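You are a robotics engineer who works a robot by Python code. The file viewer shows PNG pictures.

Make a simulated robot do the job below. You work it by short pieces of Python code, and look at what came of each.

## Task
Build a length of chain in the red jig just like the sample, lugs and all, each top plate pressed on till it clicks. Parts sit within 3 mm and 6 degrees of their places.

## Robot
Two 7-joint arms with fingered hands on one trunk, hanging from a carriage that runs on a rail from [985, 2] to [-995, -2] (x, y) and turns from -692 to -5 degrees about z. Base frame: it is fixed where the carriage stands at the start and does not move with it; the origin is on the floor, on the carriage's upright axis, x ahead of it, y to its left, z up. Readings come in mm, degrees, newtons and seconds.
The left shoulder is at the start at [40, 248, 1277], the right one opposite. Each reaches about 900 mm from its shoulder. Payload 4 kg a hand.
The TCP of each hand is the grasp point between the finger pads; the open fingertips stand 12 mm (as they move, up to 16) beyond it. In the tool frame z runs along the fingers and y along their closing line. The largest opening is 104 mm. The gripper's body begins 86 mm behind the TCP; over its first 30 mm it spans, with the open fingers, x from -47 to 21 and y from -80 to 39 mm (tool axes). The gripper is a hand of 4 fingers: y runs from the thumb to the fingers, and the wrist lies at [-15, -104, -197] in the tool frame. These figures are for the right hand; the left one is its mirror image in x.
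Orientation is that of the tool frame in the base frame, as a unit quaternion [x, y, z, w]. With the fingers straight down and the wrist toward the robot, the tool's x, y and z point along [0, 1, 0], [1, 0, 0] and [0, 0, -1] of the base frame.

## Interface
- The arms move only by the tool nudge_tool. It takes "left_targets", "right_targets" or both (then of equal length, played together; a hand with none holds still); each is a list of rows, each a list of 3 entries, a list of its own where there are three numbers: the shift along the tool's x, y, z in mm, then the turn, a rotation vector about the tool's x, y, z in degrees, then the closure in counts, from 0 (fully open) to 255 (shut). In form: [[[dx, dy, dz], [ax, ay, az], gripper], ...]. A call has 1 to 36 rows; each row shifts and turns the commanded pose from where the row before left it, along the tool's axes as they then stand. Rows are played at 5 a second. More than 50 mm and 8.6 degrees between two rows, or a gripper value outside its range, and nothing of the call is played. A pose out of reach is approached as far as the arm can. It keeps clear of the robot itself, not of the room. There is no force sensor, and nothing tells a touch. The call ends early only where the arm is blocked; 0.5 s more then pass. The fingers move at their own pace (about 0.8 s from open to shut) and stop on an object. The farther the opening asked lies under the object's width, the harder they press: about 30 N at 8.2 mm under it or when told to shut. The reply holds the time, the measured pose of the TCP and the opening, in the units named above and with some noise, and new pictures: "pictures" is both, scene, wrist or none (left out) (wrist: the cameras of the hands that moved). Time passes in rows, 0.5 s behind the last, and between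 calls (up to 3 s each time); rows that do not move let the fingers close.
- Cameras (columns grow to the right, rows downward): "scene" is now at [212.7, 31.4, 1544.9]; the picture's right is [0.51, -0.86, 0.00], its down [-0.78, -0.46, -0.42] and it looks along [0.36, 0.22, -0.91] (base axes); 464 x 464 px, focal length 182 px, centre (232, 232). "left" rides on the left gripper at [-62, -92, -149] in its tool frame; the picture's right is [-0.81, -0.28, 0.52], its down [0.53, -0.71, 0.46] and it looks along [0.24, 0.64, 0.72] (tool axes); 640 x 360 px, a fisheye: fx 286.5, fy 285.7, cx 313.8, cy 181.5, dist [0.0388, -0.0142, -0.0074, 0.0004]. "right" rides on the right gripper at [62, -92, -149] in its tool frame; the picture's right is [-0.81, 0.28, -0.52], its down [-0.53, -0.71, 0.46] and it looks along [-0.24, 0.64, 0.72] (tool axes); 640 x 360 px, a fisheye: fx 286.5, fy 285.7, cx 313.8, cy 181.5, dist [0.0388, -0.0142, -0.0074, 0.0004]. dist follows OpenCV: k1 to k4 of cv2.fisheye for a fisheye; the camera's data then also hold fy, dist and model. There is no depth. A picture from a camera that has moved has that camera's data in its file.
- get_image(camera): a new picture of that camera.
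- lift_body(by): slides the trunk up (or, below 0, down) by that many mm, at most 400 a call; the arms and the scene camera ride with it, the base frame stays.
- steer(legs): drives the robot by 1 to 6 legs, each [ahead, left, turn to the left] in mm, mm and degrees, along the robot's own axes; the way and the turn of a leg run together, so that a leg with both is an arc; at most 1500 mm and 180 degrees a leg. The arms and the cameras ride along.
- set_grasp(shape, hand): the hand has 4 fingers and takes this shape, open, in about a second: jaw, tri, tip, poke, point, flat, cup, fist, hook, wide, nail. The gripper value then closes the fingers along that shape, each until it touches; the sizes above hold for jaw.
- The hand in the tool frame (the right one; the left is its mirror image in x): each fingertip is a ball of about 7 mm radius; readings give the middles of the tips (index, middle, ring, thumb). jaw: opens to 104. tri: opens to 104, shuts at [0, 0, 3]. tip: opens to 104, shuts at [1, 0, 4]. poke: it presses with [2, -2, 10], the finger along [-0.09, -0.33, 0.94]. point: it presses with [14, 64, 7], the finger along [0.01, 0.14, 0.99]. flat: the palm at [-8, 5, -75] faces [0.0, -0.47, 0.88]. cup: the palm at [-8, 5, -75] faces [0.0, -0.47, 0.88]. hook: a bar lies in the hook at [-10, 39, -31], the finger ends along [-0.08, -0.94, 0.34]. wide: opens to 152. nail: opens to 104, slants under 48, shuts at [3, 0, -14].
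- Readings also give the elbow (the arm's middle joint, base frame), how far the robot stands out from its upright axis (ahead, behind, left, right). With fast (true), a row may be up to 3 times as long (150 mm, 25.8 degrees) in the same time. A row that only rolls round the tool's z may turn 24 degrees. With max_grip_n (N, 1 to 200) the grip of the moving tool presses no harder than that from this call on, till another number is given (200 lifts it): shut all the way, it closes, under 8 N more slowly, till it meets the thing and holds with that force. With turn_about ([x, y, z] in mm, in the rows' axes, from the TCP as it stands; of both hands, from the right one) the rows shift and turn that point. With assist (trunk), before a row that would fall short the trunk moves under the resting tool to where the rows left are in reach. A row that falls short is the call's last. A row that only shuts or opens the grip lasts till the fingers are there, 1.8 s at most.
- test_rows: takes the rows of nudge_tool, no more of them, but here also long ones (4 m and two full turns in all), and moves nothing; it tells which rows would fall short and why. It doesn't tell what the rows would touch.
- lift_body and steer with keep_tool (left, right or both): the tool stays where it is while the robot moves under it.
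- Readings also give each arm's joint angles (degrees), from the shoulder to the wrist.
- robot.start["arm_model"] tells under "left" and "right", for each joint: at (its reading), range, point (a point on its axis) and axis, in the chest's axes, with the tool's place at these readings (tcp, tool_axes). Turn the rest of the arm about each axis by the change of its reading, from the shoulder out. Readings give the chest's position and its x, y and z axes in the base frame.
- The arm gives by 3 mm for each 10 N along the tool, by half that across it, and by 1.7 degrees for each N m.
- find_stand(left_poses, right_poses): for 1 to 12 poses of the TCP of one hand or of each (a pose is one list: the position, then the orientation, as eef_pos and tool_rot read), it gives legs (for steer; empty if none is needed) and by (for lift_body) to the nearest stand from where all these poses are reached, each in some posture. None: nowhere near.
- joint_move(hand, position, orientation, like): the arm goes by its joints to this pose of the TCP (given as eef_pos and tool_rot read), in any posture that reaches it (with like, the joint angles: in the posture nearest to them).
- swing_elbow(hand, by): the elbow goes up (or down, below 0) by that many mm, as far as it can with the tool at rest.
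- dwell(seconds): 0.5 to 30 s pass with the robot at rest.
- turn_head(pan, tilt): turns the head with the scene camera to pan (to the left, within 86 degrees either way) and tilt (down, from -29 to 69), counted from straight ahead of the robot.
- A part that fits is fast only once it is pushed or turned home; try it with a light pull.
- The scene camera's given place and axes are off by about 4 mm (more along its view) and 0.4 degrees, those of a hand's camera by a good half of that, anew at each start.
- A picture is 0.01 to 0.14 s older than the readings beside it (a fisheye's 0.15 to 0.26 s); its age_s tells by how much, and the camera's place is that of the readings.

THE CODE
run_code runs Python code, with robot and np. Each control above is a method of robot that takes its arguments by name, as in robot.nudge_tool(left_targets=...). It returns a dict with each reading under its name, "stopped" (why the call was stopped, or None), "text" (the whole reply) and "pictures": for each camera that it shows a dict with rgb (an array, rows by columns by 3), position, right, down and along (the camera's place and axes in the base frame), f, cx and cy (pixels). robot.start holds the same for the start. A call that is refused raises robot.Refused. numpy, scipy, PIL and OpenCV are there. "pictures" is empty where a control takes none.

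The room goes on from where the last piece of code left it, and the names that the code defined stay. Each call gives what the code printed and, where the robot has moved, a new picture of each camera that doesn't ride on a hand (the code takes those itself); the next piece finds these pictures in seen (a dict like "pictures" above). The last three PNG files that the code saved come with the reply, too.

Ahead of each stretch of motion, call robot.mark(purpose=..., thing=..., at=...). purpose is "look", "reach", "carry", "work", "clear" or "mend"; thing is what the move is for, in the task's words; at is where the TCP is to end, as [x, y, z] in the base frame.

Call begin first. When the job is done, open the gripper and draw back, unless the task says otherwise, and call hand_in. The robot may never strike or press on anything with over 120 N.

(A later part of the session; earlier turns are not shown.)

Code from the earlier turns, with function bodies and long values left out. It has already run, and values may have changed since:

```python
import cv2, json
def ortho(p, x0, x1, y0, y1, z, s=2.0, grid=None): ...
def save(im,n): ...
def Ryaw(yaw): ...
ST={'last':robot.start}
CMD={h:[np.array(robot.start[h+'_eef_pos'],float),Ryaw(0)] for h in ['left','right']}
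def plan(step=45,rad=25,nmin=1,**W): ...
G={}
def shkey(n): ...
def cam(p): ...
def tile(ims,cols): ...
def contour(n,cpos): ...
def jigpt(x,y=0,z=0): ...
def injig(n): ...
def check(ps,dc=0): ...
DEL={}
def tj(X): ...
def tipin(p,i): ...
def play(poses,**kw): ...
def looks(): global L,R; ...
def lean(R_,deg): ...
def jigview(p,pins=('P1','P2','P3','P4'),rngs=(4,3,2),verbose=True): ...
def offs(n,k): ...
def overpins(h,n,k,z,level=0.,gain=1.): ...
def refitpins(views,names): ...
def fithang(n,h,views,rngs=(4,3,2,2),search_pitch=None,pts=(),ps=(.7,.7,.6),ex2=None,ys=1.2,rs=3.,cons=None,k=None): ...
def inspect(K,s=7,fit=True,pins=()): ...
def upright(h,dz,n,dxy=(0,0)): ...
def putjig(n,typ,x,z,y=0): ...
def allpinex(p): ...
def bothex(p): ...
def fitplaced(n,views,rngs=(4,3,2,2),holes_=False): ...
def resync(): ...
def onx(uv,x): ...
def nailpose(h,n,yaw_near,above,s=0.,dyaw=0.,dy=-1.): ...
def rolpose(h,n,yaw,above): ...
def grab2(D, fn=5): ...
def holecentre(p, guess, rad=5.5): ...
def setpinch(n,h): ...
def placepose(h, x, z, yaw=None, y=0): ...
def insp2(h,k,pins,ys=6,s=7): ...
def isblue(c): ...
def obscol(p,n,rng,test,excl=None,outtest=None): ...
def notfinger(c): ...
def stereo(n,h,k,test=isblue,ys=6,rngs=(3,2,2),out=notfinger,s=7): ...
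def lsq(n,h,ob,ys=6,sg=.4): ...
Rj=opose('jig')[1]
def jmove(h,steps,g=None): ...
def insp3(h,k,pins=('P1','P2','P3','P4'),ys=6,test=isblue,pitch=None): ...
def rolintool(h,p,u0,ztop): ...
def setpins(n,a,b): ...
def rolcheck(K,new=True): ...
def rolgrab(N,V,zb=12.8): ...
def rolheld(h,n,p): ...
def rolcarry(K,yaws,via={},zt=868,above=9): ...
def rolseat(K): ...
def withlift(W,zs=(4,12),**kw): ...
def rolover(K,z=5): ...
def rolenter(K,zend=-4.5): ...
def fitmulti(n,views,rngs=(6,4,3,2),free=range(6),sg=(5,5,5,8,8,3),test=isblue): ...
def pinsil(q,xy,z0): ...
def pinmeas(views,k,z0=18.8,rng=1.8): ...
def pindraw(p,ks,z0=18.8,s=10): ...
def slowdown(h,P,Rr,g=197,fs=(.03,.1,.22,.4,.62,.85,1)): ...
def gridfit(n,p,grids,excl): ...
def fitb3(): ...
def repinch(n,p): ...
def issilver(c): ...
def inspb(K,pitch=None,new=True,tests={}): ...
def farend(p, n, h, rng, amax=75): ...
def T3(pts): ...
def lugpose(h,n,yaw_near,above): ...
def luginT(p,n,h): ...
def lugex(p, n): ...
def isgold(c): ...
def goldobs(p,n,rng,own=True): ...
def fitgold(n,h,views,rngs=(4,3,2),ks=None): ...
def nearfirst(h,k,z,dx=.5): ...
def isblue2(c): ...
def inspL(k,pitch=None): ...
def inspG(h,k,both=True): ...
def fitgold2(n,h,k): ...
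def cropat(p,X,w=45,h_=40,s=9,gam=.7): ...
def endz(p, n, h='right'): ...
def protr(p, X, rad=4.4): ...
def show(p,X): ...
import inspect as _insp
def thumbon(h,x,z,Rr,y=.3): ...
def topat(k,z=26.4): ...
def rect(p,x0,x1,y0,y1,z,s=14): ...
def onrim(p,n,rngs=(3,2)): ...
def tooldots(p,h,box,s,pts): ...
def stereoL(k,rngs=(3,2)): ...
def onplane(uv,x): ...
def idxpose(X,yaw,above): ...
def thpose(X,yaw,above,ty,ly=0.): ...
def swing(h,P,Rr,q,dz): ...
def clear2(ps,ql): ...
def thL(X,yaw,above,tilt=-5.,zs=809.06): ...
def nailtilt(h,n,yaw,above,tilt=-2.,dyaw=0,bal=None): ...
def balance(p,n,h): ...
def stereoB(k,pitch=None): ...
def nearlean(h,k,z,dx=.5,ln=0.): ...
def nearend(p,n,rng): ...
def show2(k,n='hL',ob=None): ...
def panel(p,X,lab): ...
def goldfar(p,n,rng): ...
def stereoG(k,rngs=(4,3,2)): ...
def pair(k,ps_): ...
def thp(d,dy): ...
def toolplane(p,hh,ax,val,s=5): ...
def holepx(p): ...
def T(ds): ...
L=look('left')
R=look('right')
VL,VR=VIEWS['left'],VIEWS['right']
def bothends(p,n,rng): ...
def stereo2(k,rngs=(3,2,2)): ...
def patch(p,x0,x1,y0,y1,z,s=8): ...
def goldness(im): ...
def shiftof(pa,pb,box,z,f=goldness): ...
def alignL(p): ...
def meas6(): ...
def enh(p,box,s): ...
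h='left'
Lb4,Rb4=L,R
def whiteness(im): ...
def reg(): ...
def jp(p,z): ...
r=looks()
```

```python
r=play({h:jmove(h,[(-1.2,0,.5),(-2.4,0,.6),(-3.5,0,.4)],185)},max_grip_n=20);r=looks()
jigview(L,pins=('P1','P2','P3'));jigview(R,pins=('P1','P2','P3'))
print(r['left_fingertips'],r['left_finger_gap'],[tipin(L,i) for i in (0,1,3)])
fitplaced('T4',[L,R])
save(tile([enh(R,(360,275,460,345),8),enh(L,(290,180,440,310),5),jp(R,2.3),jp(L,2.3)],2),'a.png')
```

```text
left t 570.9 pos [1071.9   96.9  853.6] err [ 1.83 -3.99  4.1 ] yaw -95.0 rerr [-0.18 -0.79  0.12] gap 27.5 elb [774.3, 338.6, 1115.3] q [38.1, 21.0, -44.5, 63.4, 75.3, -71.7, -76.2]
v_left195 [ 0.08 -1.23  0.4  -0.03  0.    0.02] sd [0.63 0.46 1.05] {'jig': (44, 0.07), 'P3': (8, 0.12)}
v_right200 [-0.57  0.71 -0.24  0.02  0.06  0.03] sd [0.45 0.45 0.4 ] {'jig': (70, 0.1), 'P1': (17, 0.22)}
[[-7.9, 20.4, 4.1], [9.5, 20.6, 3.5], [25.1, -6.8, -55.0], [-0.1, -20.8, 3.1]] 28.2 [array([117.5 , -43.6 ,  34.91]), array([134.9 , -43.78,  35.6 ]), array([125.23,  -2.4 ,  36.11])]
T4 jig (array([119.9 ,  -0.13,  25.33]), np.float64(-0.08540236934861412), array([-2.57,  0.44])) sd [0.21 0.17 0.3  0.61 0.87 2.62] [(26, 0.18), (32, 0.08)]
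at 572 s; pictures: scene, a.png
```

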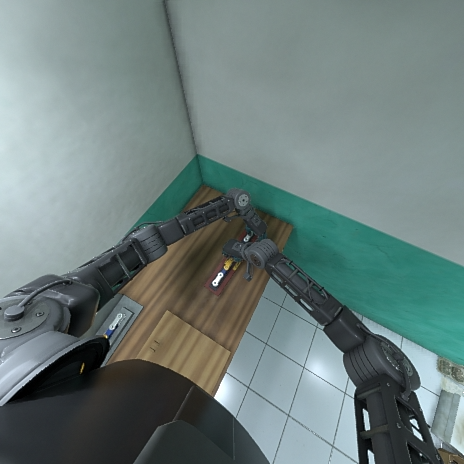

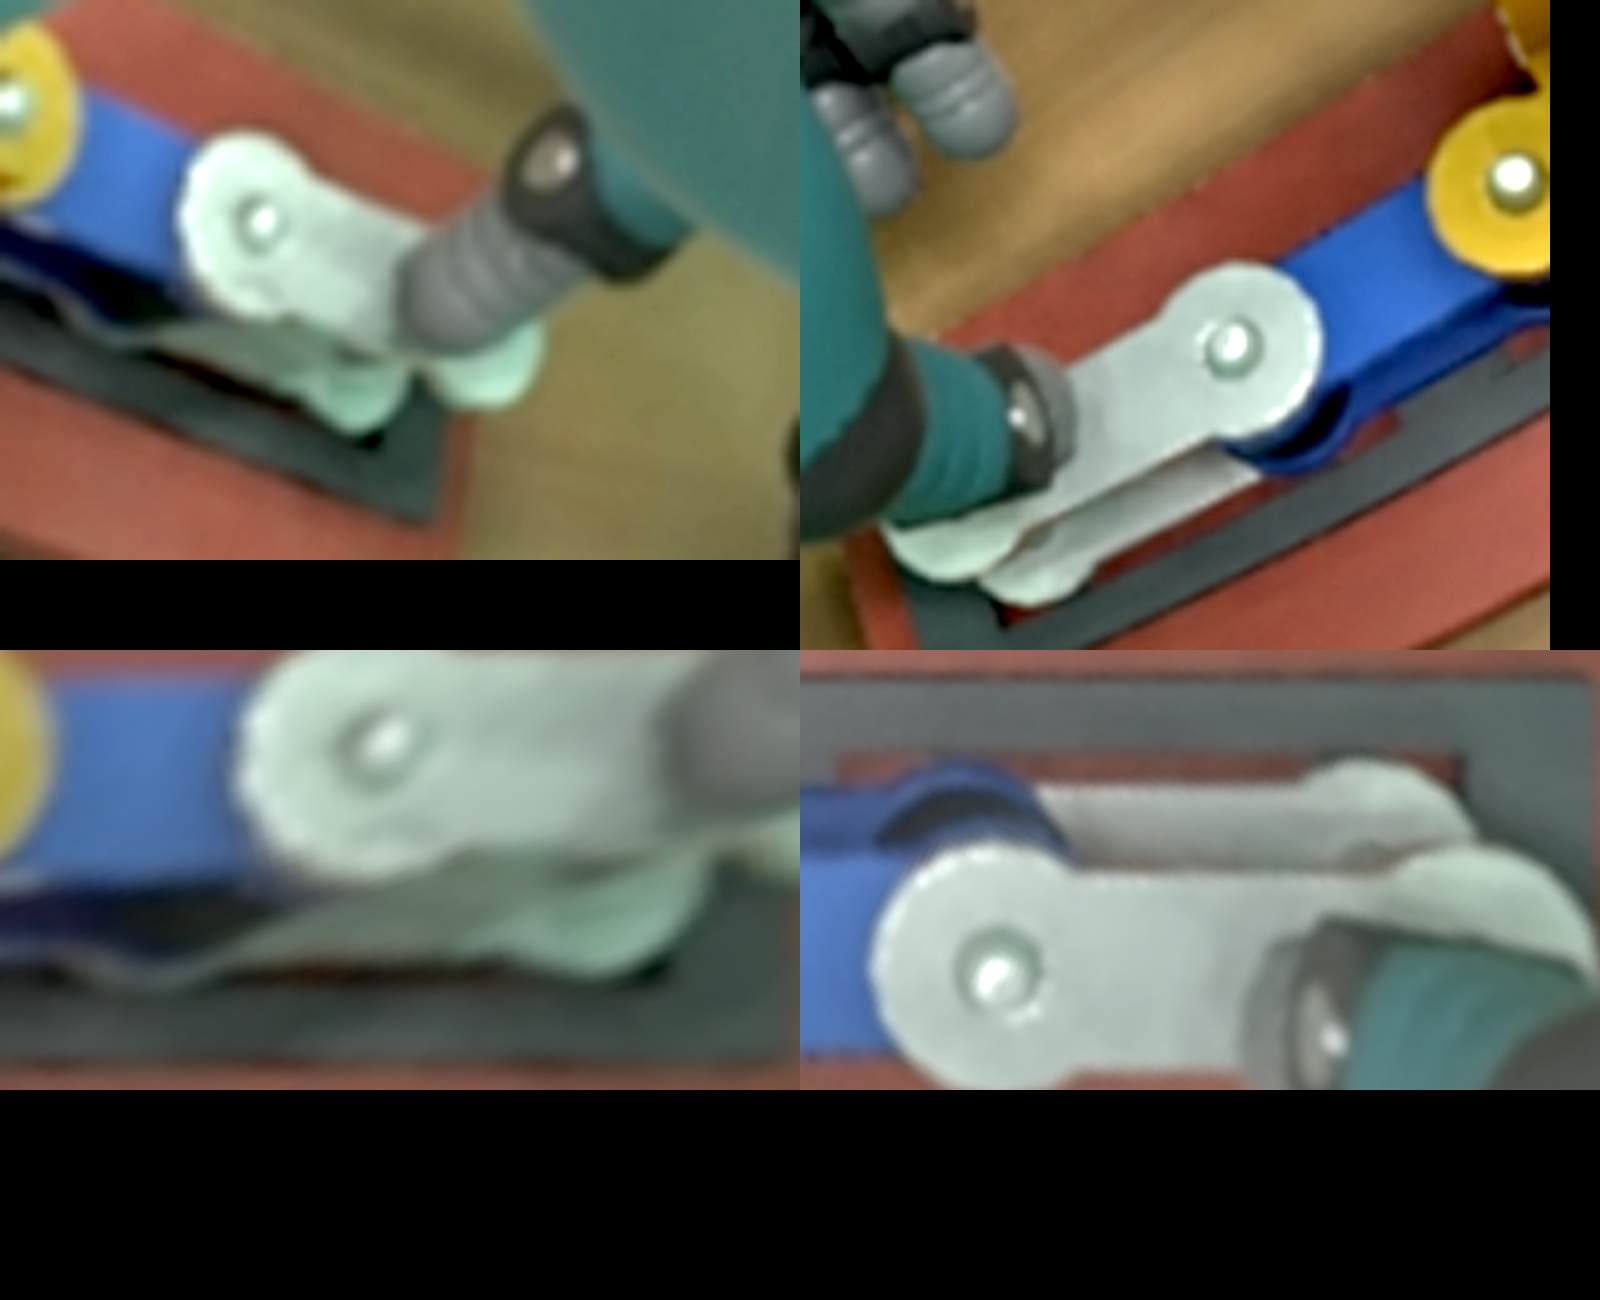

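```python
P0,R0=CMD[h];e=np.array([-1.,-2.3,.6])   # free-air error of the left arm in the jig frame
def idx(x,y,z): return jigpt(x+8.55-e[0],y+19.8-e[1],z+4.1-e[2])
print(tj(P0),tj(idx(163.5,0,16)))
W=[(P0+[0,0,12],R0,185),(idx(150,-14,46),R0,185),(idx(164.5,-.3,42),R0,185),(idx(164,-.3,15),R0,185)]
ps=plan(step=18,rad=6,left=W);check(ps)
print([tj(p+R0@[-8.55,19.8,4.1]).round().tolist() for p,_,_ in ps['left']])
```

```text
[124.2 -20.4  35.8] [173.05  22.1   19.5 ]
left q [ 52.   9. -43.  27.  78. -73. -97.] elb [825.0, 280.0, 1163.0] max elbow y 334.0 ikerr 0.0
right q [ 50.  13. -85.  86.  60. -47. -15.] elb [805.0, -292.0, 1140.0] max elbow y -292.0 ikerr 0.0
rows 8 clear [37. 49. 63. 78. 92. 96. 94. 92.]
every row is in reach
[[116.0, -40.0, 40.0], [125.0, -33.0, 44.0], [137.0, -23.0, 45.0], [149.0, -14.0, 45.0], [160.0, -3.0, 43.0], [165.0, 2.0, 34.0], [165.0, 2.0, 20.0], [165.0, 2.0, 14.0]]
at 572 s; pictures: scene
```

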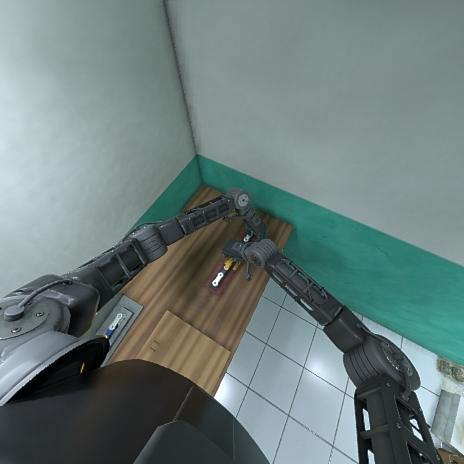

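```python
Rl=lean(R0,-4);tvI=np.array([-7.9,20.4,4.1])+DEL['left']
def idx(x,y,z,Rr=Rl): return jigpt(x-e[0],y-e[1],z-e[2])-Rr@tvI
W=[(P0+[0,0,12],R0,185),(idx(150,-14,46,lean(R0,-2)),lean(R0,-2),185),(idx(164.5,-.3,42),Rl,185),(idx(164,-.3,15),Rl,185)]
ps=plan(step=16,rad=6,left=W);check(ps)
robot.mark(purpose='mend',thing='last link of the chain',at=W[-1][0].round().tolist())
r=play(ps,max_grip_n=20);r=looks()
jigview(L,pins=('P1','P2','P3'));jigview(R,pins=('P1','P2','P3'))
print(r['left_fingertips'],r['left_finger_gap'],[tipin(L,i) for i in (0,1,3)])
fitplaced('T4',[L,R])
def jp2(p,z): return np.clip(255*(np.maximum(patch(p,100,180,-22,22,z,10),0)/150.)**.7,0,255)
save(tile([enh(R,(380,275,480,345),8),enh(L,(290,160,450,290),5),jp2(R,2.3),jp2(L,2.3)],2),'a.png')
```

```text
left q [ 47.  13. -43.  39.  78. -70. -94.] elb [807.0, 304.0, 1143.0] max elbow y 334.0 ikerr 0.0
right q [ 50.  13. -85.  86.  60. -47. -15.] elb [805.0, -292.0, 1140.0] max elbow y -292.0 ikerr 0.0
rows 8 clear [37. 48. 61. 73. 84. 87. 85. 84.]
every row is in reach
left t 573.9 pos [1123.6  135.8  833.9] err [ 0.85 -2.67  1.07] yaw -95.2 rerr [-0.35 -0.91 -0.02] gap 29.0 elb [803.8, 315.6, 1135.4] q [44.1, 16.6, -41.7, 44.5, 77.4, -69.8, -91.8]
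v_left196 [-0.64 -1.64  0.7  -0.04  0.03  0.03] sd [0.45 0.67 0.99] {'jig': (54, 0.08), 'P3': (8, 0.3)}
v_right201 [-0.94  0.62 -0.02  0.02 -0.01  0.  ] sd [0.44 0.43 0.4 ] {'jig': (70, 0.08), 'P1': (17, 0.23)}
[[-7.9, 20.4, 4.1], [9.5, 20.6, 3.5], [25.1, -6.8, -55.0], [0.0, -21.7, 2.9]] 29.0 [array([165.88,  -0.76,  13.63]), array([183.19,  -0.93,  15.54]), array([173.6 ,  41.36,  15.36])]
T4 jig (array([120.02,   0.21,  25.27]), np.float64(0.8155674571087417), array([-2.59,  3.27])) sd [0.15 0.15 0.19 0.47 0.51 1.7 ] [(53, 0.08), (36, 0.09)]
at 574 s; pictures: scene, a.png
```

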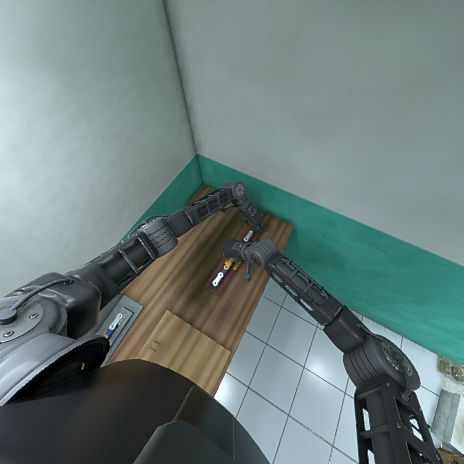

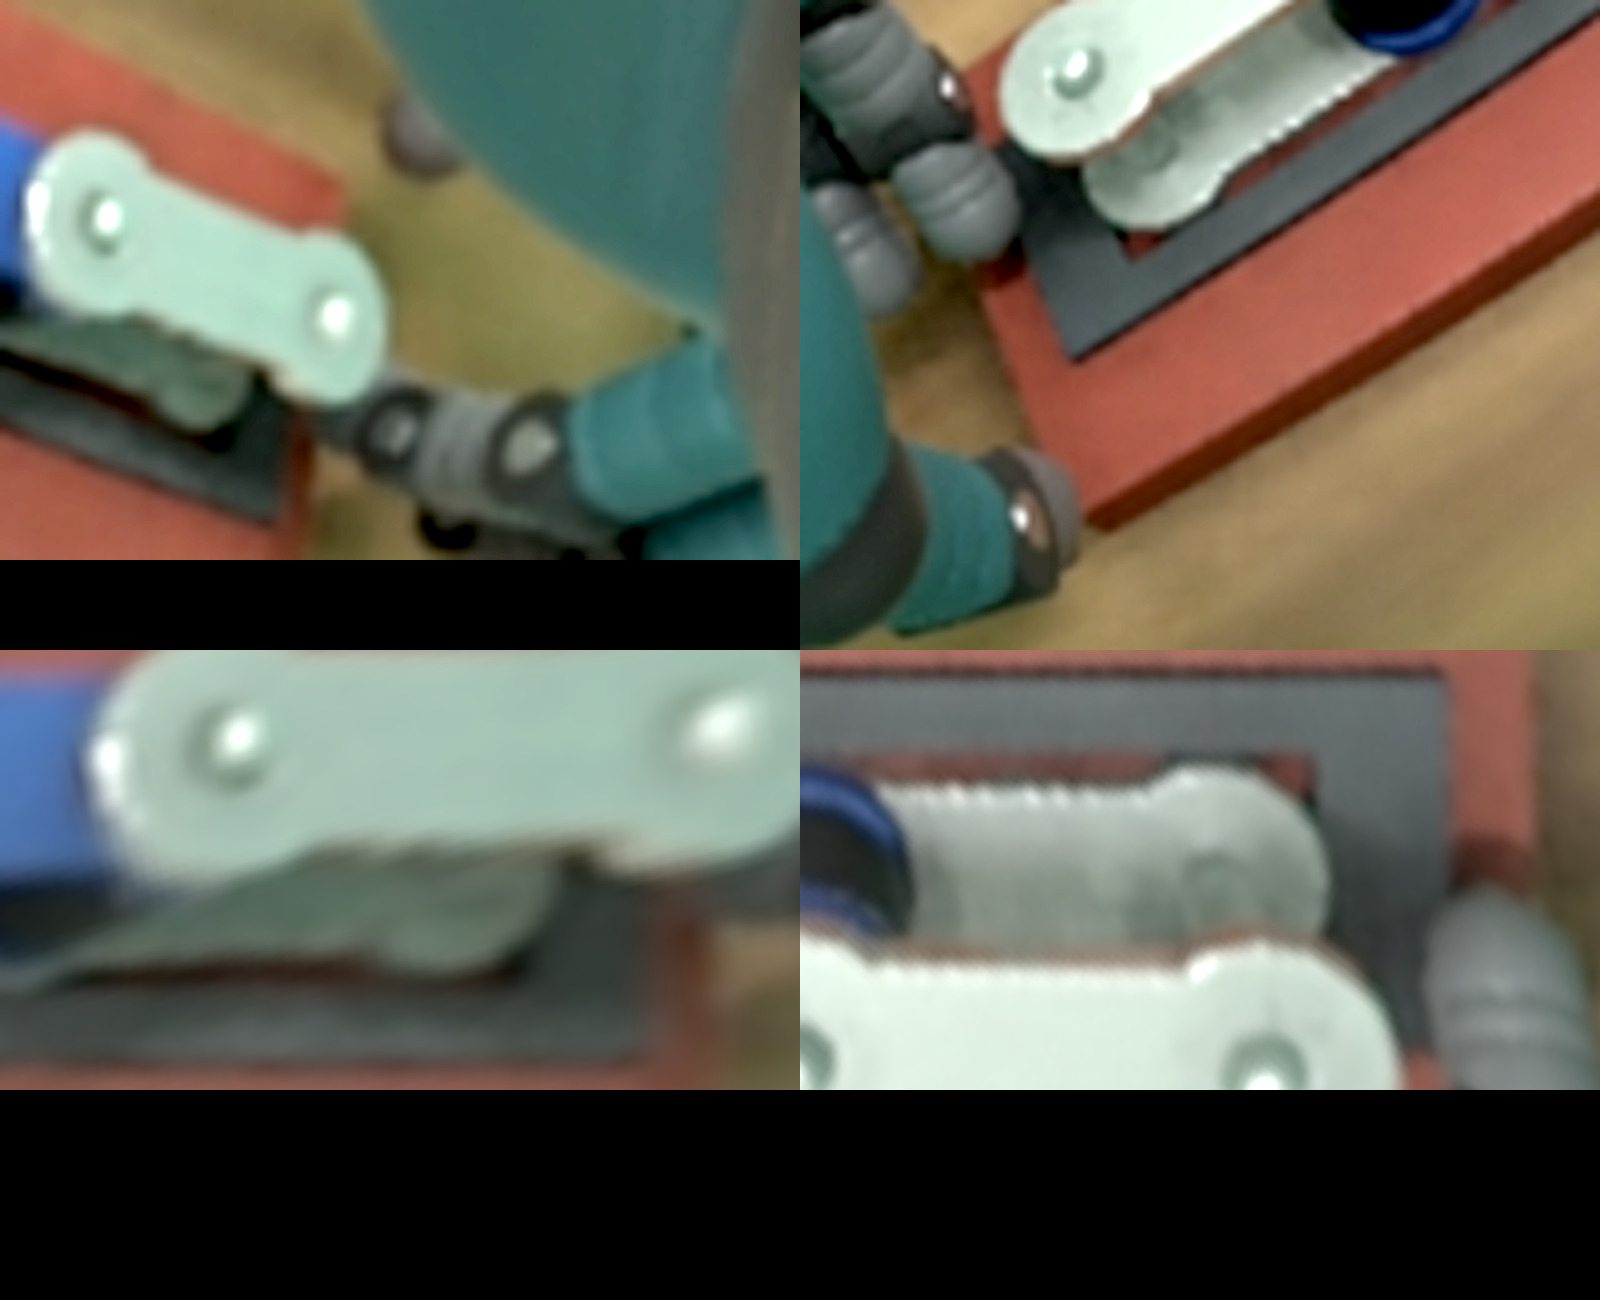

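```python
robot.mark(purpose='mend',thing='last link of the chain',at=(CMD[h][0]+Rj@[-11.5,1,-4]).round().tolist())
r=play({h:jmove(h,[(-3,.6,-2.6),(-5.5,1,-4),(-7.5,1,-4.2),(-9.5,1,-4.2),(-11.5,1,-4.2)],185)},max_grip_n=20);r=looks()
jigview(L,pins=('P1','P2','P3'));jigview(R,pins=('P1','P2','P3'))
print(r['left_fingertips'],r['left_finger_gap'],[tipin(L,i) for i in (0,1,3)])
fitplaced('T4',[L,R])
save(tile([enh(R,(380,275,480,345),8),enh(L,(290,160,450,290),5),jp2(R,2.3),jp2(L,2.3)],2),'a.png')
```

```text
left t 575.9 pos [1111.2  137.9  829.4] err [-0.19 -2.6   0.77] yaw -95.0 rerr [-0.35 -0.91  0.1 ] gap 29.3 elb [791.6, 323.9, 1124.0] q [41.4, 18.6, -41.6, 49.2, 77.0, -69.3, -89.9]
v_left197 [ 0.09 -0.38  0.14 -0.01  0.01  0.03] sd [0.54 0.68 0.98] {'jig': (48, 0.08), 'P3': (8, 0.34)}
v_right202 [-0.77  0.77 -0.22  0.02  0.    0.02] sd [0.43 0.43 0.38] {'jig': (64, 0.08), 'P1': (17, 0.24)}
[[-8.8, 22.0, 3.4], [9.5, 20.6, 3.5], [25.1, -6.8, -55.0], [0.0, -21.7, 2.9]] 29.3 [array([152.64,  -1.57,  11.81]), array([170.89,  -0.08,  13.12]), array([161.17,  42.17,  13.01])]
T4 jig (array([118.62,   1.23,  25.02]), np.float64(0.481037300906209), array([-1.07,  0.21])) sd [0.2  0.14 0.18 0.48 0.53 2.02] [(40, 0.1), (38, 0.1)]
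at 576 s; pictures: scene, a.png
```

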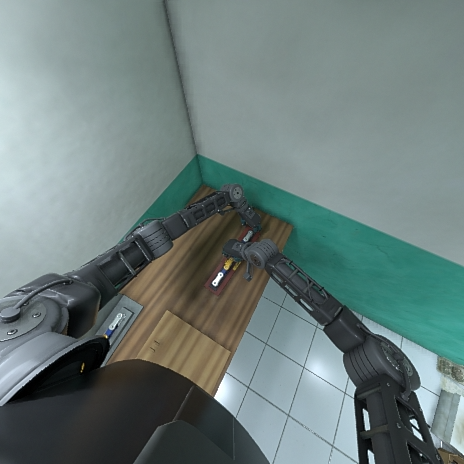

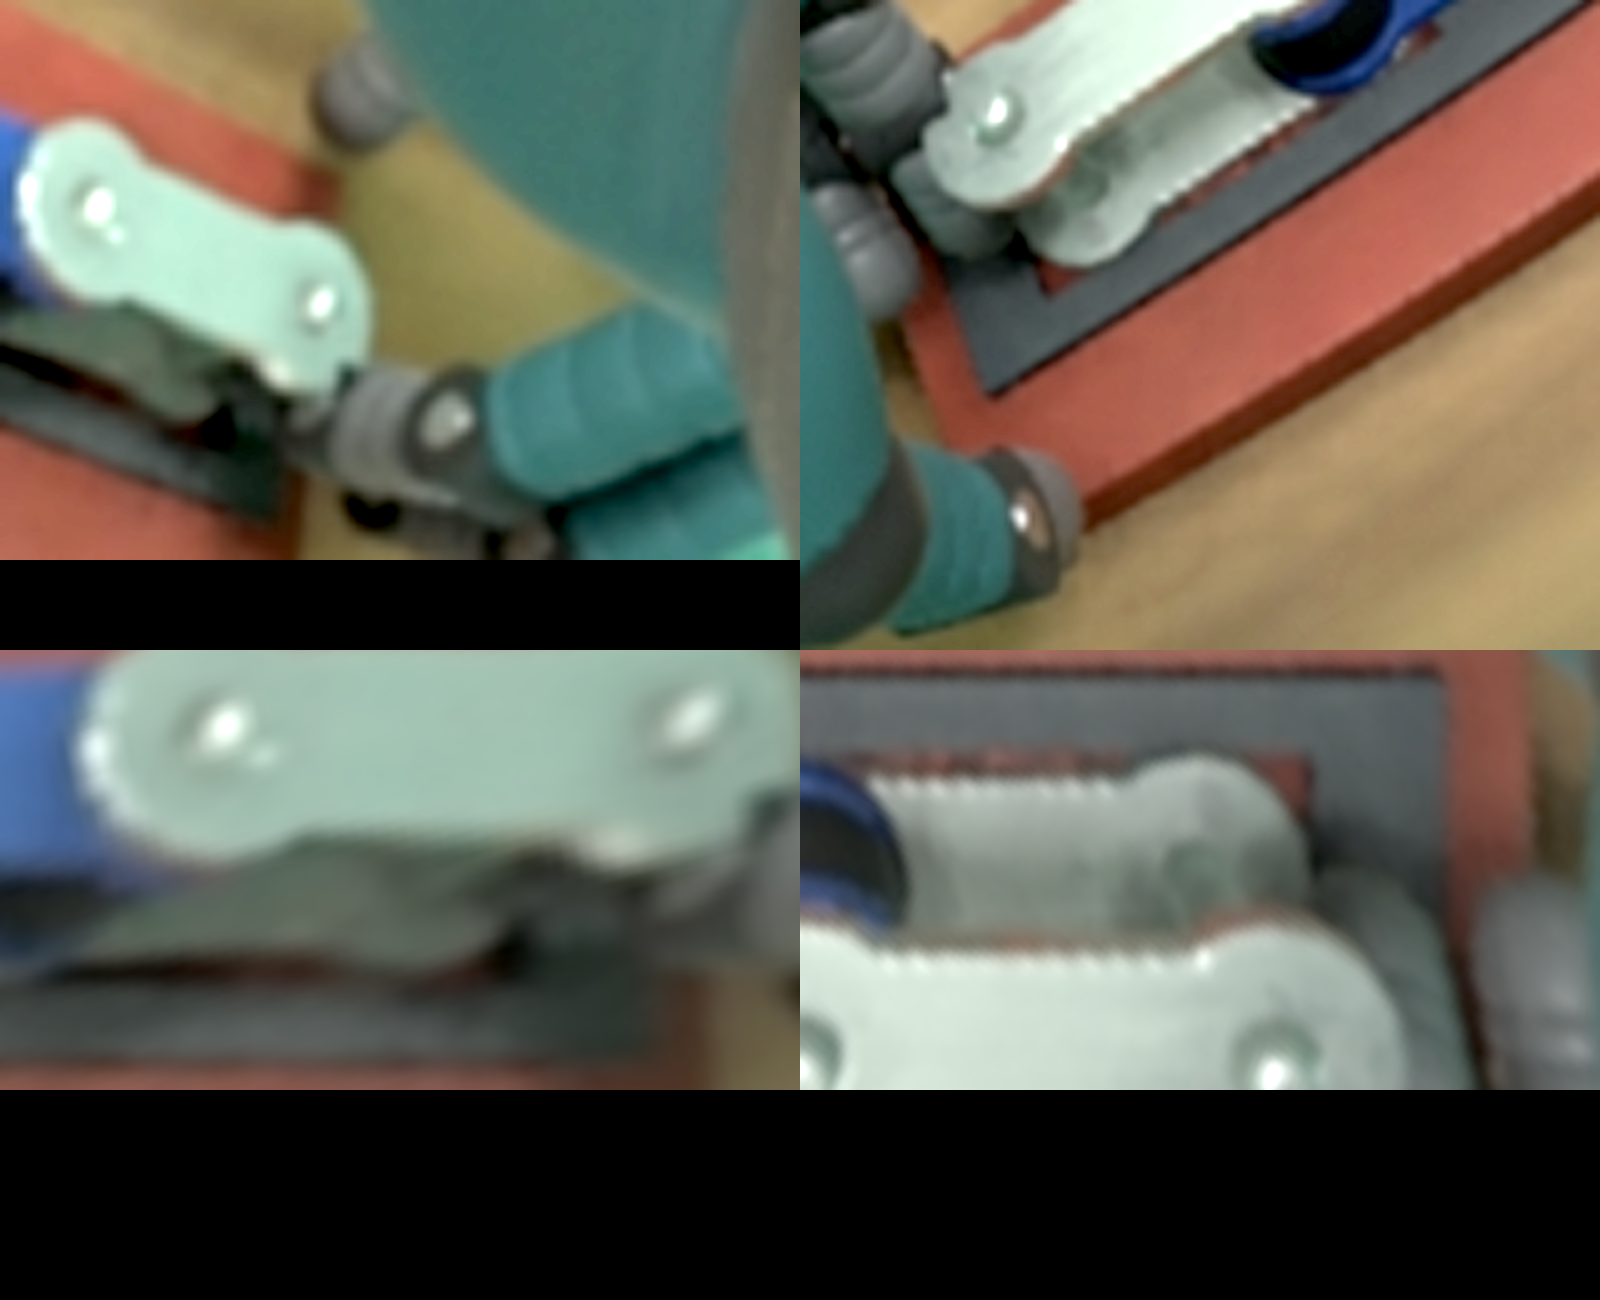

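```python
robot.mark(purpose='clear',thing='last link of the chain',at=(CMD[h][0]+Rj@[11,-3,3]).round().tolist())
r=play({h:jmove(h,[(3,-1.5,0),(7,-2.5,.8),(11,-3,3)],185)},max_grip_n=20);r=looks()
jigview(L,pins=('P1','P2','P3'));jigview(R,pins=('P1','P2','P3'))
print(r['left_fingertips'],r['left_finger_gap'],[tipin(L,i) for i in (0,1,3)])
fitplaced('T4',[L,R])
save(tile([enh(R,(360,275,460,345),8),enh(L,(310,130,470,260),5),jp2(R,2.3),jp2(L,2.3)],2),'a.png')
```

```text
left t 577.5 pos [1120.2  135.   833.9] err [-1.87 -1.52  2.27] yaw -95.2 rerr [-0.23 -0.8  -0.01] gap 28.5 elb [802.1, 316.6, 1133.6] q [43.6, 16.8, -41.6, 45.5, 77.0, -69.8, -91.2]
v_left198 [-0.11 -0.87  0.33 -0.02  0.01  0.02] sd [0.46 0.66 1.  ] {'jig': (56, 0.07), 'P3': (8, 0.35)}
v_right203 [-0.77  0.67 -0.25  0.02  0.03  0.03] sd [0.44 0.42 0.43] {'jig': (66, 0.08), 'P1': (17, 0.23)}
[[-8.1, 21.4, 3.9], [9.5, 20.6, 3.5], [25.1, -6.8, -55.0], [0.0, -21.7, 2.9]] 28.5 [array([163.01,  -3.36,  15.87]), array([180.53,  -2.54,  17.57]), array([170.97,  39.75,  17.51])]
T4 jig (array([119.29,   0.42,  24.24]), np.float64(0.3867924451287621), array([-0.04,  3.13])) sd [0.16 0.14 0.18 0.46 0.5  1.74] [(52, 0.15), (38, 0.12)]
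at 578 s; pictures: scene, a.png
```

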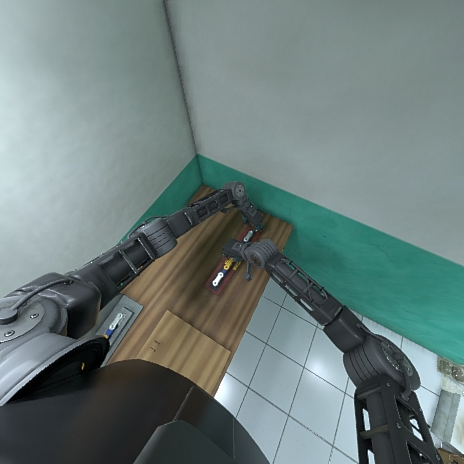

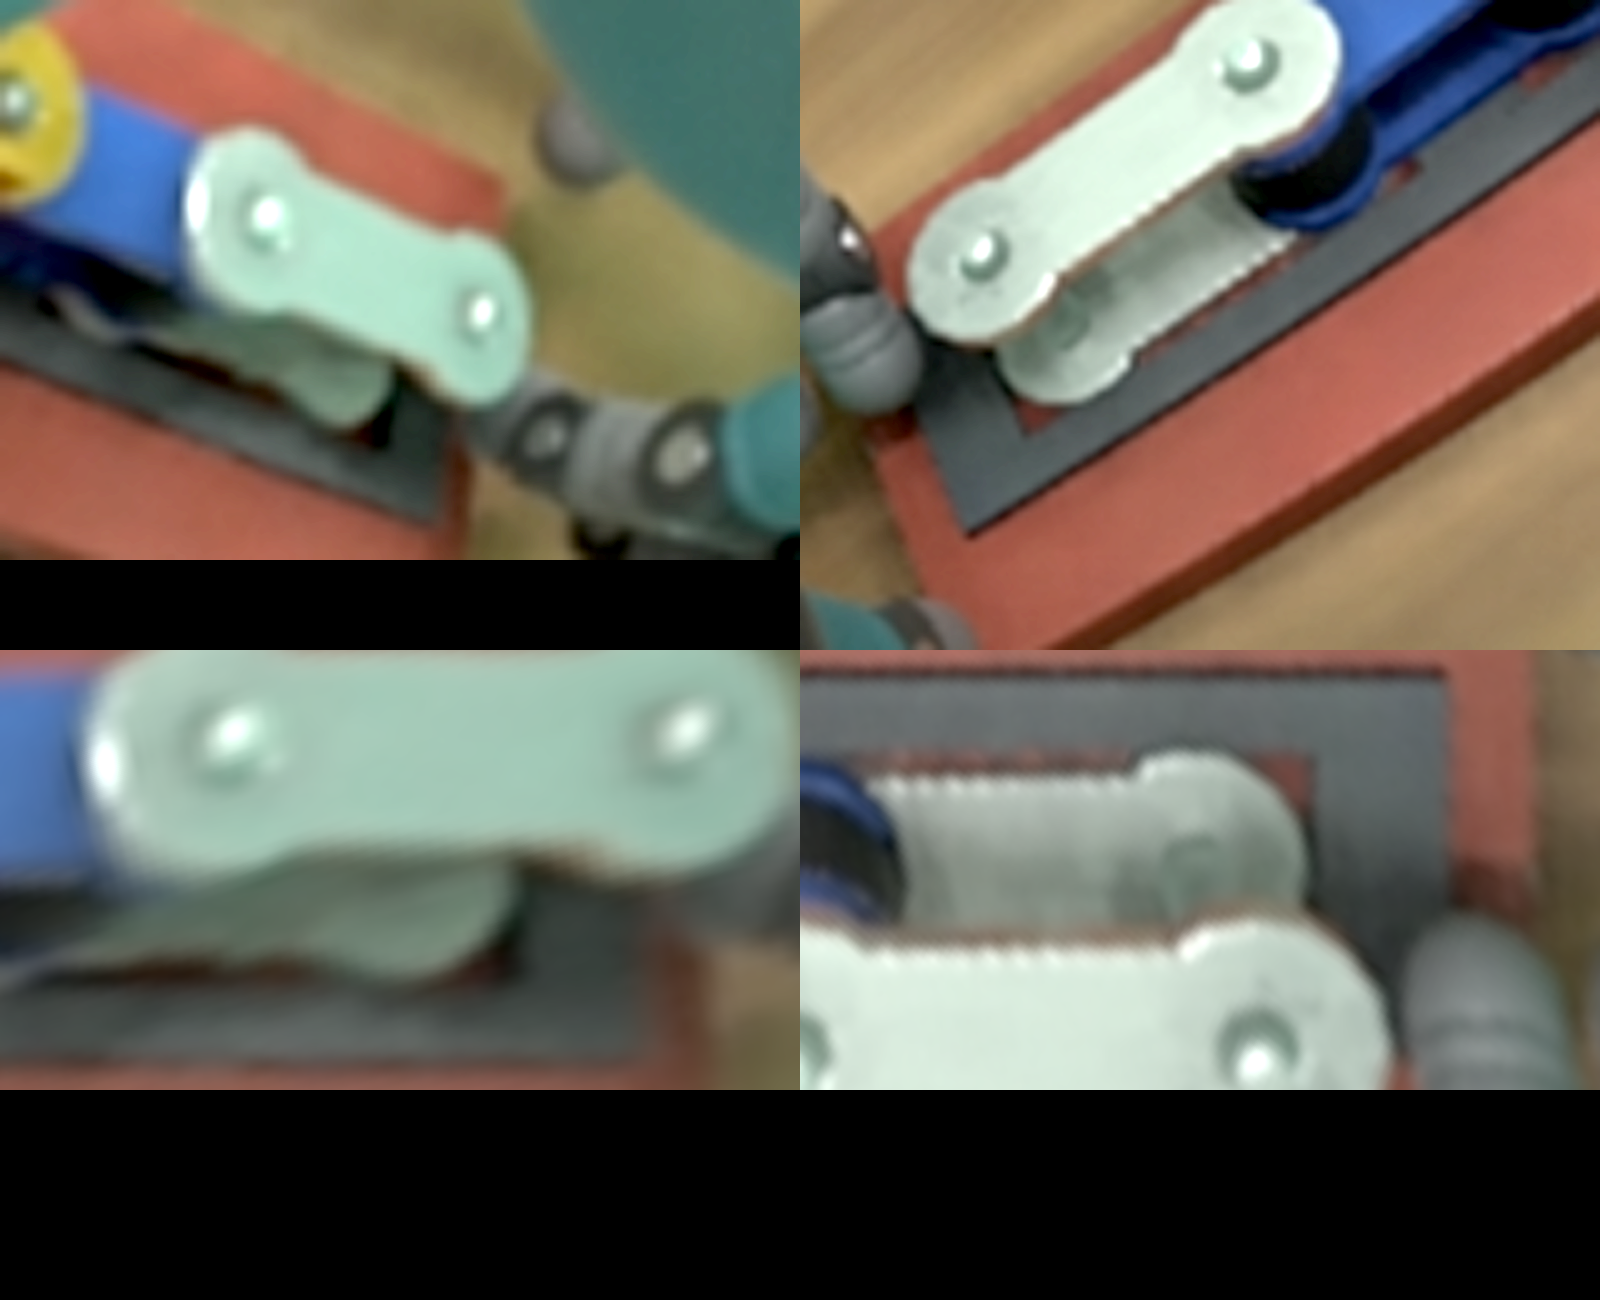

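```python
Lend,Rend=L,R
r=ST['last'];chest=np.array(r['chest position']);ql=np.array(r['left_joint angles'])
P0,R0=CMD['left'];Pr,Rr_=CMD['right']
WL=[(P0+Rj@[3,-1,40],R0,185),(np.array([1105,135,915]),Ryaw(-88),110),(np.array([1075,150,965]),Ryaw(-70),0)]
WR=[(Pr+[-3,-3,25],Rr_,215),(Pr+[-20,-30,55],Rr_,120),(np.array([870,50,965]),Ryaw(75),0)]
ps=plan(step=30,rad=15,left=WL,right=WR);clear2(ps,ql);check(ps)
print([(tj(p).round().tolist(),round(g)) for p,_,g in ps['left']]);print([(tj(p).round().tolist(),round(g)) for p,_,g in ps['right']])
```

```text
elbow y [309, 324, 342, 360, 376, 390, 402, 406]
clear [ 85.  93.  97. 102. 109. 117. 125. 129.]
left q [ 35.  32. -37.  88.  69. -72. -43.] elb [738.0, 406.0, 1125.0] max elbow y 406.0 ikerr 0.0
right q [ 49.  33. -81. 118.  49. -57.   7.] elb [778.0, -399.0, 1160.0] max elbow y -297.0 ikerr 0.0
rows 8 clear [ 85.  93.  97. 102. 109. 117. 125. 129.]
every row is in reach
[([174.0, 19.0, 33.0], 185), ([173.0, 19.0, 60.0], 181), ([163.0, 17.0, 85.0], 138), ([153.0, 18.0, 106.0], 99), ([144.0, 21.0, 120.0], 69), ([136.0, 25.0, 134.0], 39), ([128.0, 28.0, 146.0], 12), ([125.0, 29.0, 151.0], 0)]
[([-24.0, 1.0, 77.0], 215), ([-28.0, -6.0, 95.0], 199), ([-35.0, -19.0, 110.0], 154), ([-42.0, -34.0, 122.0], 111), ([-51.0, -51.0, 132.0], 77), ([-60.0, -68.0, 140.0], 43), ([-67.0, -82.0, 148.0], 14), ([-70.0, -89.0, 151.0], 0)]
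at 578 s; pictures: scene
```

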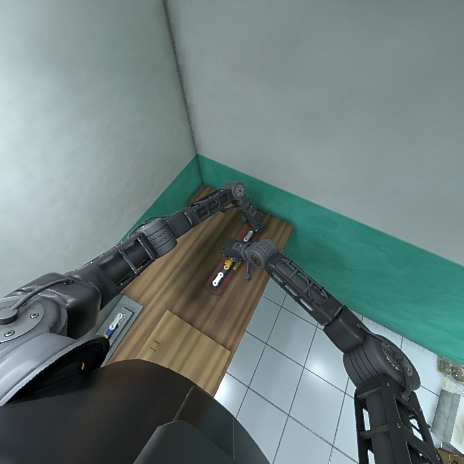

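```python
for end,yw in [((1115,110,960),-92),((1118,90,965),-85),((1118,70,965),-80)]:
    WL=[(P0+Rj@[3,-1,40],R0,185),((P0+Rj@[3,-1,40]+end)/2,Ryaw((yw-95)/2),110),(np.array(end),Ryaw(yw),0)]
    WR=[(Pr+[-3,-3,25],Rr_,215),(Pr+[-20,-25,55],Rr_,120),(np.array([880,70,965]),Ryaw(80),0)]
    ps=plan(step=26,rad=15,left=WL,right=WR);print(end);clear2(ps,ql)
```

```text
(1115, 110, 960)
elbow y [308, 318, 324, 327, 333, 337, 339]
clear [ 85.  90. 101. 113. 128. 141. 146.]
(1118, 90, 965)
elbow y [309, 319, 324, 327, 332, 335, 336]
clear [ 85.  91.  99. 109. 117. 123. 126.]
(1118, 70, 965)
elbow y [308, 318, 323, 325, 327, 330, 331, 331]
clear [ 85.  90.  95.  98. 102. 104. 107. 109.]
at 578 s; pictures: none, as the robot has not moved
```

```python
end,yw=(1110,112,962),-92
WL=[(P0+Rj@[3,-1,40],R0,185),((P0+Rj@[3,-1,40]+end)/2,Ryaw((yw-95)/2),110),(np.array(end),Ryaw(yw),0)]
ps=plan(step=24,rad=15,left=WL,right=WR);check(ps)
robot.mark(purpose='clear',thing='finished chain',at=list(end))
r=play(ps,max_grip_n=20);r=looks();print(r['stopped'],r['left_elbow'],r['left_finger_gap'],r['right_finger_gap'])
save(tile([cv2.resize(np.clip(255*(p['rgb']/255.)**.8,0,255).astype(np.uint8),None,fx=2.4,fy=2.4,interpolation=cv2.INTER_CUBIC) for p in (L,R)],1),'a.png')
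```

```text
left q [ 47.  21. -42.  65.  76. -81. -69.] elb [800.0, 345.0, 1151.0] max elbow y 345.0 ikerr 0.0
right q [ 52.  29. -81. 113.  55. -56.   1.] elb [793.0, -378.0, 1163.0] max elbow y -297.0 ikerr 0.0
rows 7 clear [ 85.  91. 101. 114. 129. 139. 144.]
every row is in reach
left t 579.8 pos [1106.   109.4  962.8] err [-4.  -2.6  0.8] yaw -91.9 rerr [-0.13 -0.69  0.05] gap 95.3 elb [798.4, 356.1, 1147.3] q [45.1, 24.1, -41.3, 70.0, 77.0, -79.5, -66.6]
right t 579.8 pos [882.3  63.4 966.8] err [ 2.3 -6.6  1.8] yaw 80.7 rerr [ 0.42 -0.5   0.71] gap 97.4 elb [784.2, -386.1, 1163.0] q [51.8, 28.8, -81.3, 112.3, 56.6, -55.0, -2.7]
None [798.4, 356.1, 1147.3] 96.4 97.7
at 582 s; pictures: scene, a.png
```

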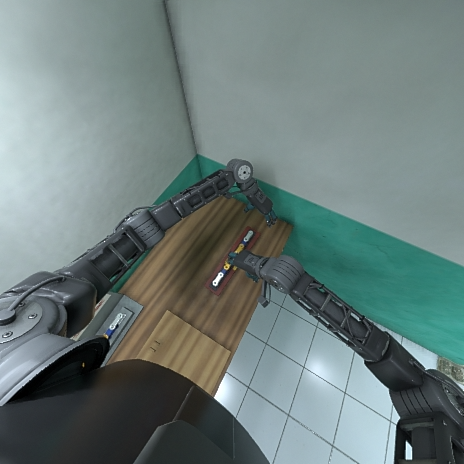

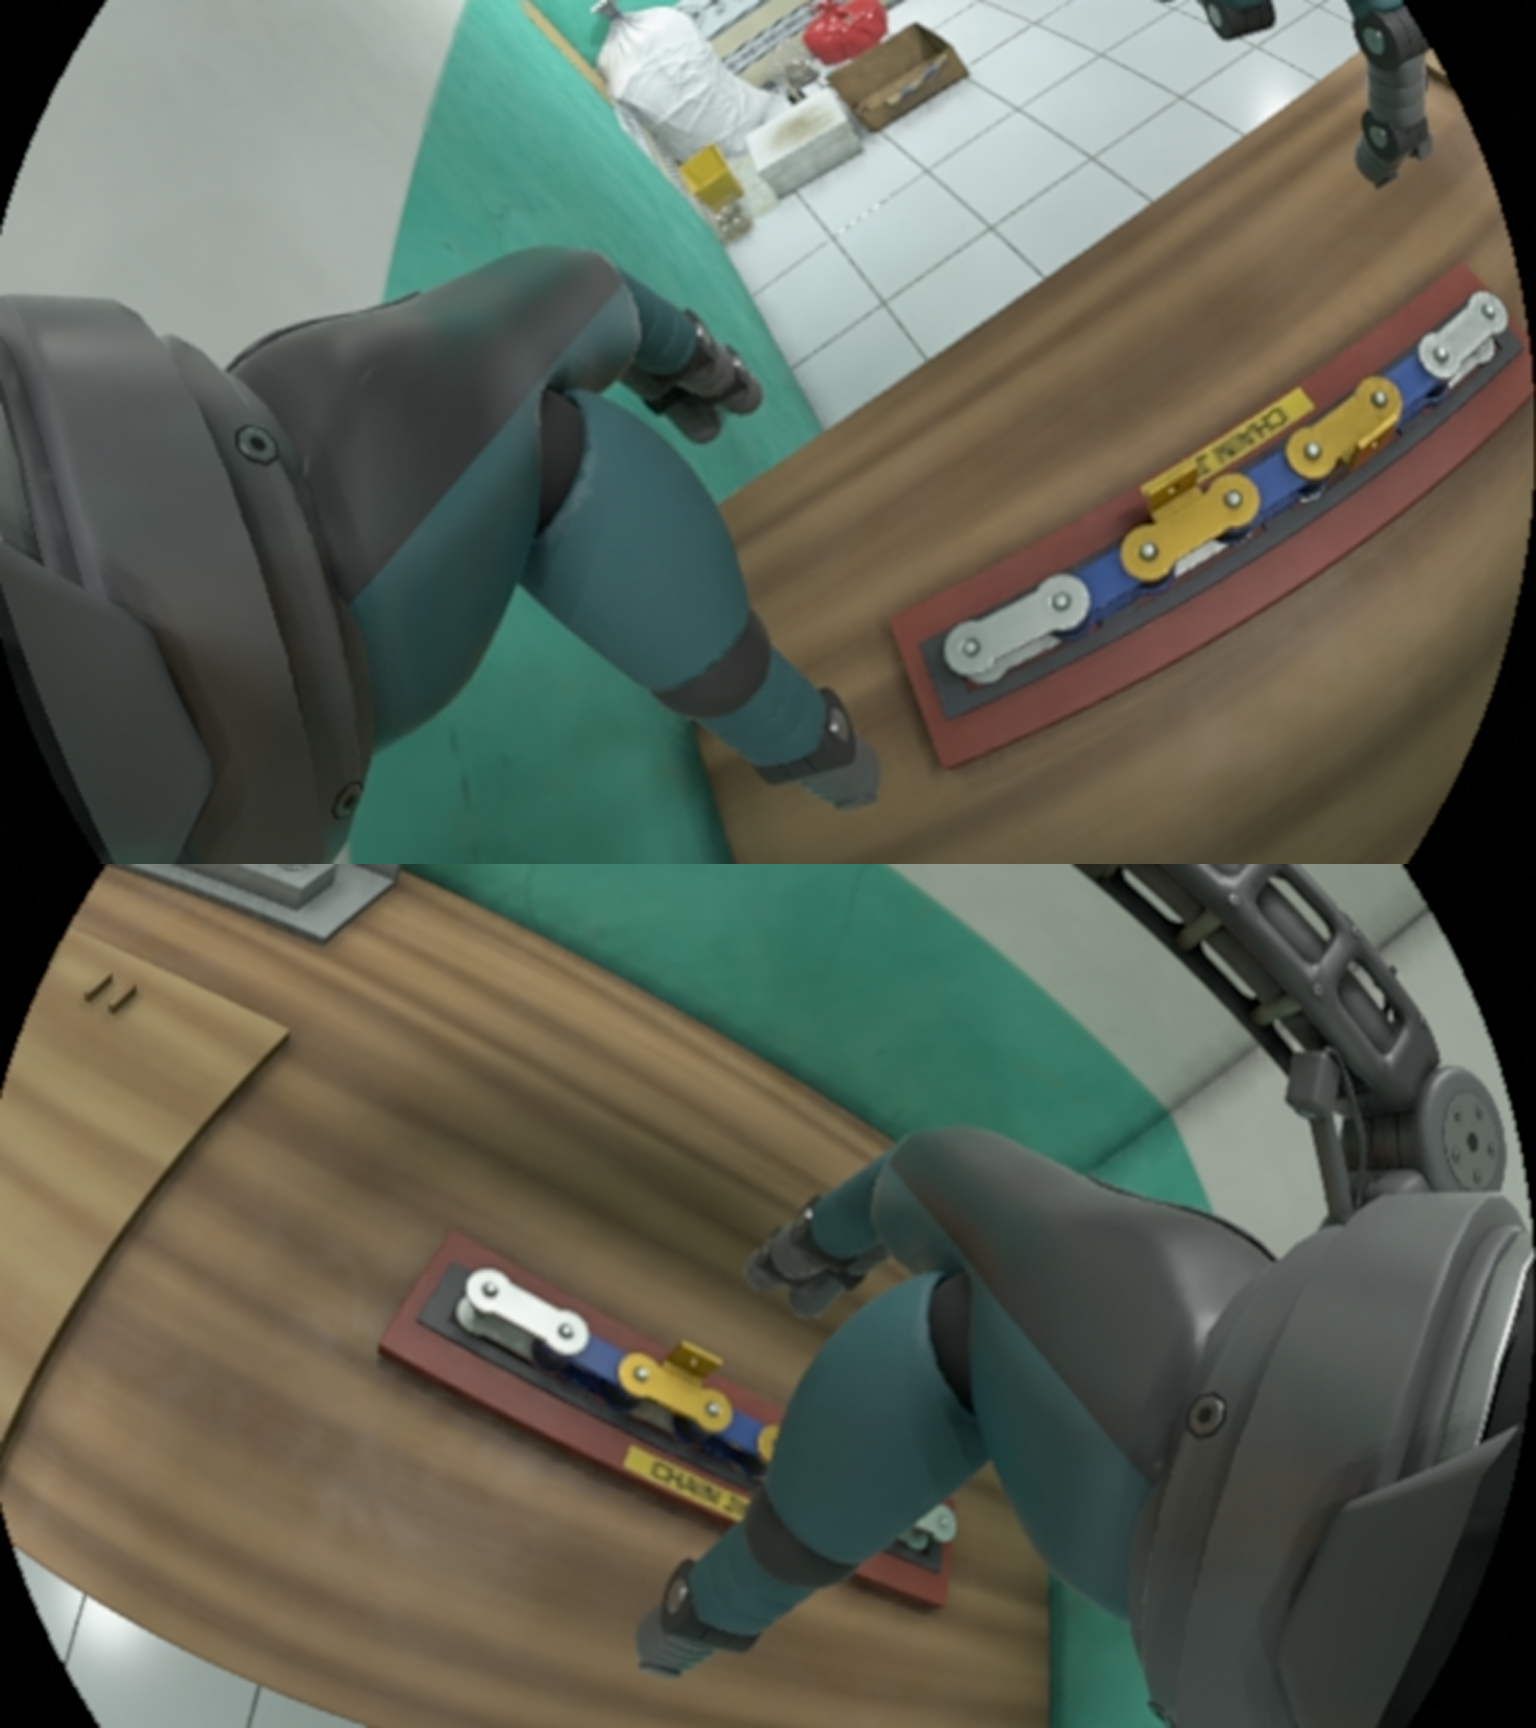

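```python
jigview(L,pins=());jigview(R,pins=())
for n,x in (('T1',-120),('T2',-40),('T3',40),('T4',120)):
    print(n,'before',injig(n));fitplaced(n,[L,R,Rend,Lend],rngs=(3,2,2))
def pt(p,z): return np.clip(255*(np.maximum(patch(p,-175,175,-35,35,z,5),0)/200.)**.8,0,255)
sm=ortho(cam(VR[170]),215,565,365,435,857,5)
sm=np.clip(255*(sm/200.)**.8,0,255)
save(tile([pt(L,26),pt(Rend,26),pt(Lend,26),sm],1),'a.png')
```

```text
v_left199 [-0.02 -0.44  0.46 -0.02 -0.01 -0.02] sd [0.54 0.54 0.67] {'jig': (79, 0.06)}
v_right204 [-0.34 -0.68  0.03 -0.02  0.03 -0.  ] sd [0.59 0.63 0.65] {'jig': (52, 0.07)}
T1 before (array([-119.5,    0.2,   24.1]), np.float64(0.0), array([0., 0.]))
T1 jig (array([-120.22,    0.42,   24.34]), np.float64(0.45942908327170073), array([-0.24, -1.93])) sd [0.14 0.12 0.21 0.37 0.6  2.06] [(49, 0.13), (50, 0.05), (53, 0.08)]
T2 before (array([-40.5 ,   0.45,  23.9 ]), np.float64(-0.5611737407426745), array([0., 0.]))
T2 jig (array([-39.64,   0.03,  23.96]), np.float64(1.284999832288804), array([-0.55, -0.7 ])) sd [0.16 0.11 0.21 0.34 0.57 2.18] [(45, 0.26), (42, 0.1), (35, 0.1), (13, 0.34)]
T3 before (array([40.2, -0.3, 25.2]), np.float64(0.0), array([0., 0.]))
T3 jig (array([40.05, -0.21, 24.9 ]), np.float64(1.252105694178681), array([ 0.53, -1.67])) sd [0.19 0.24 0.38 0.58 0.78 2.  ] [(44, 0.18), (11, 0.54), (44, 0.18)]
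T4 before (array([119.29,   0.42,  24.24]), np.float64(0.3867924451287621), array([-0.04,  3.13]))
T4 jig (array([119.26,   0.48,  24.27]), np.float64(0.34636643631320396), array([-0.11,  3.56])) sd [0.13 0.11 0.17 0.38 0.49 1.68] [(58, 0.16), (38, 0.14), (52, 0.15)]
at 582 s; pictures: a.png
```

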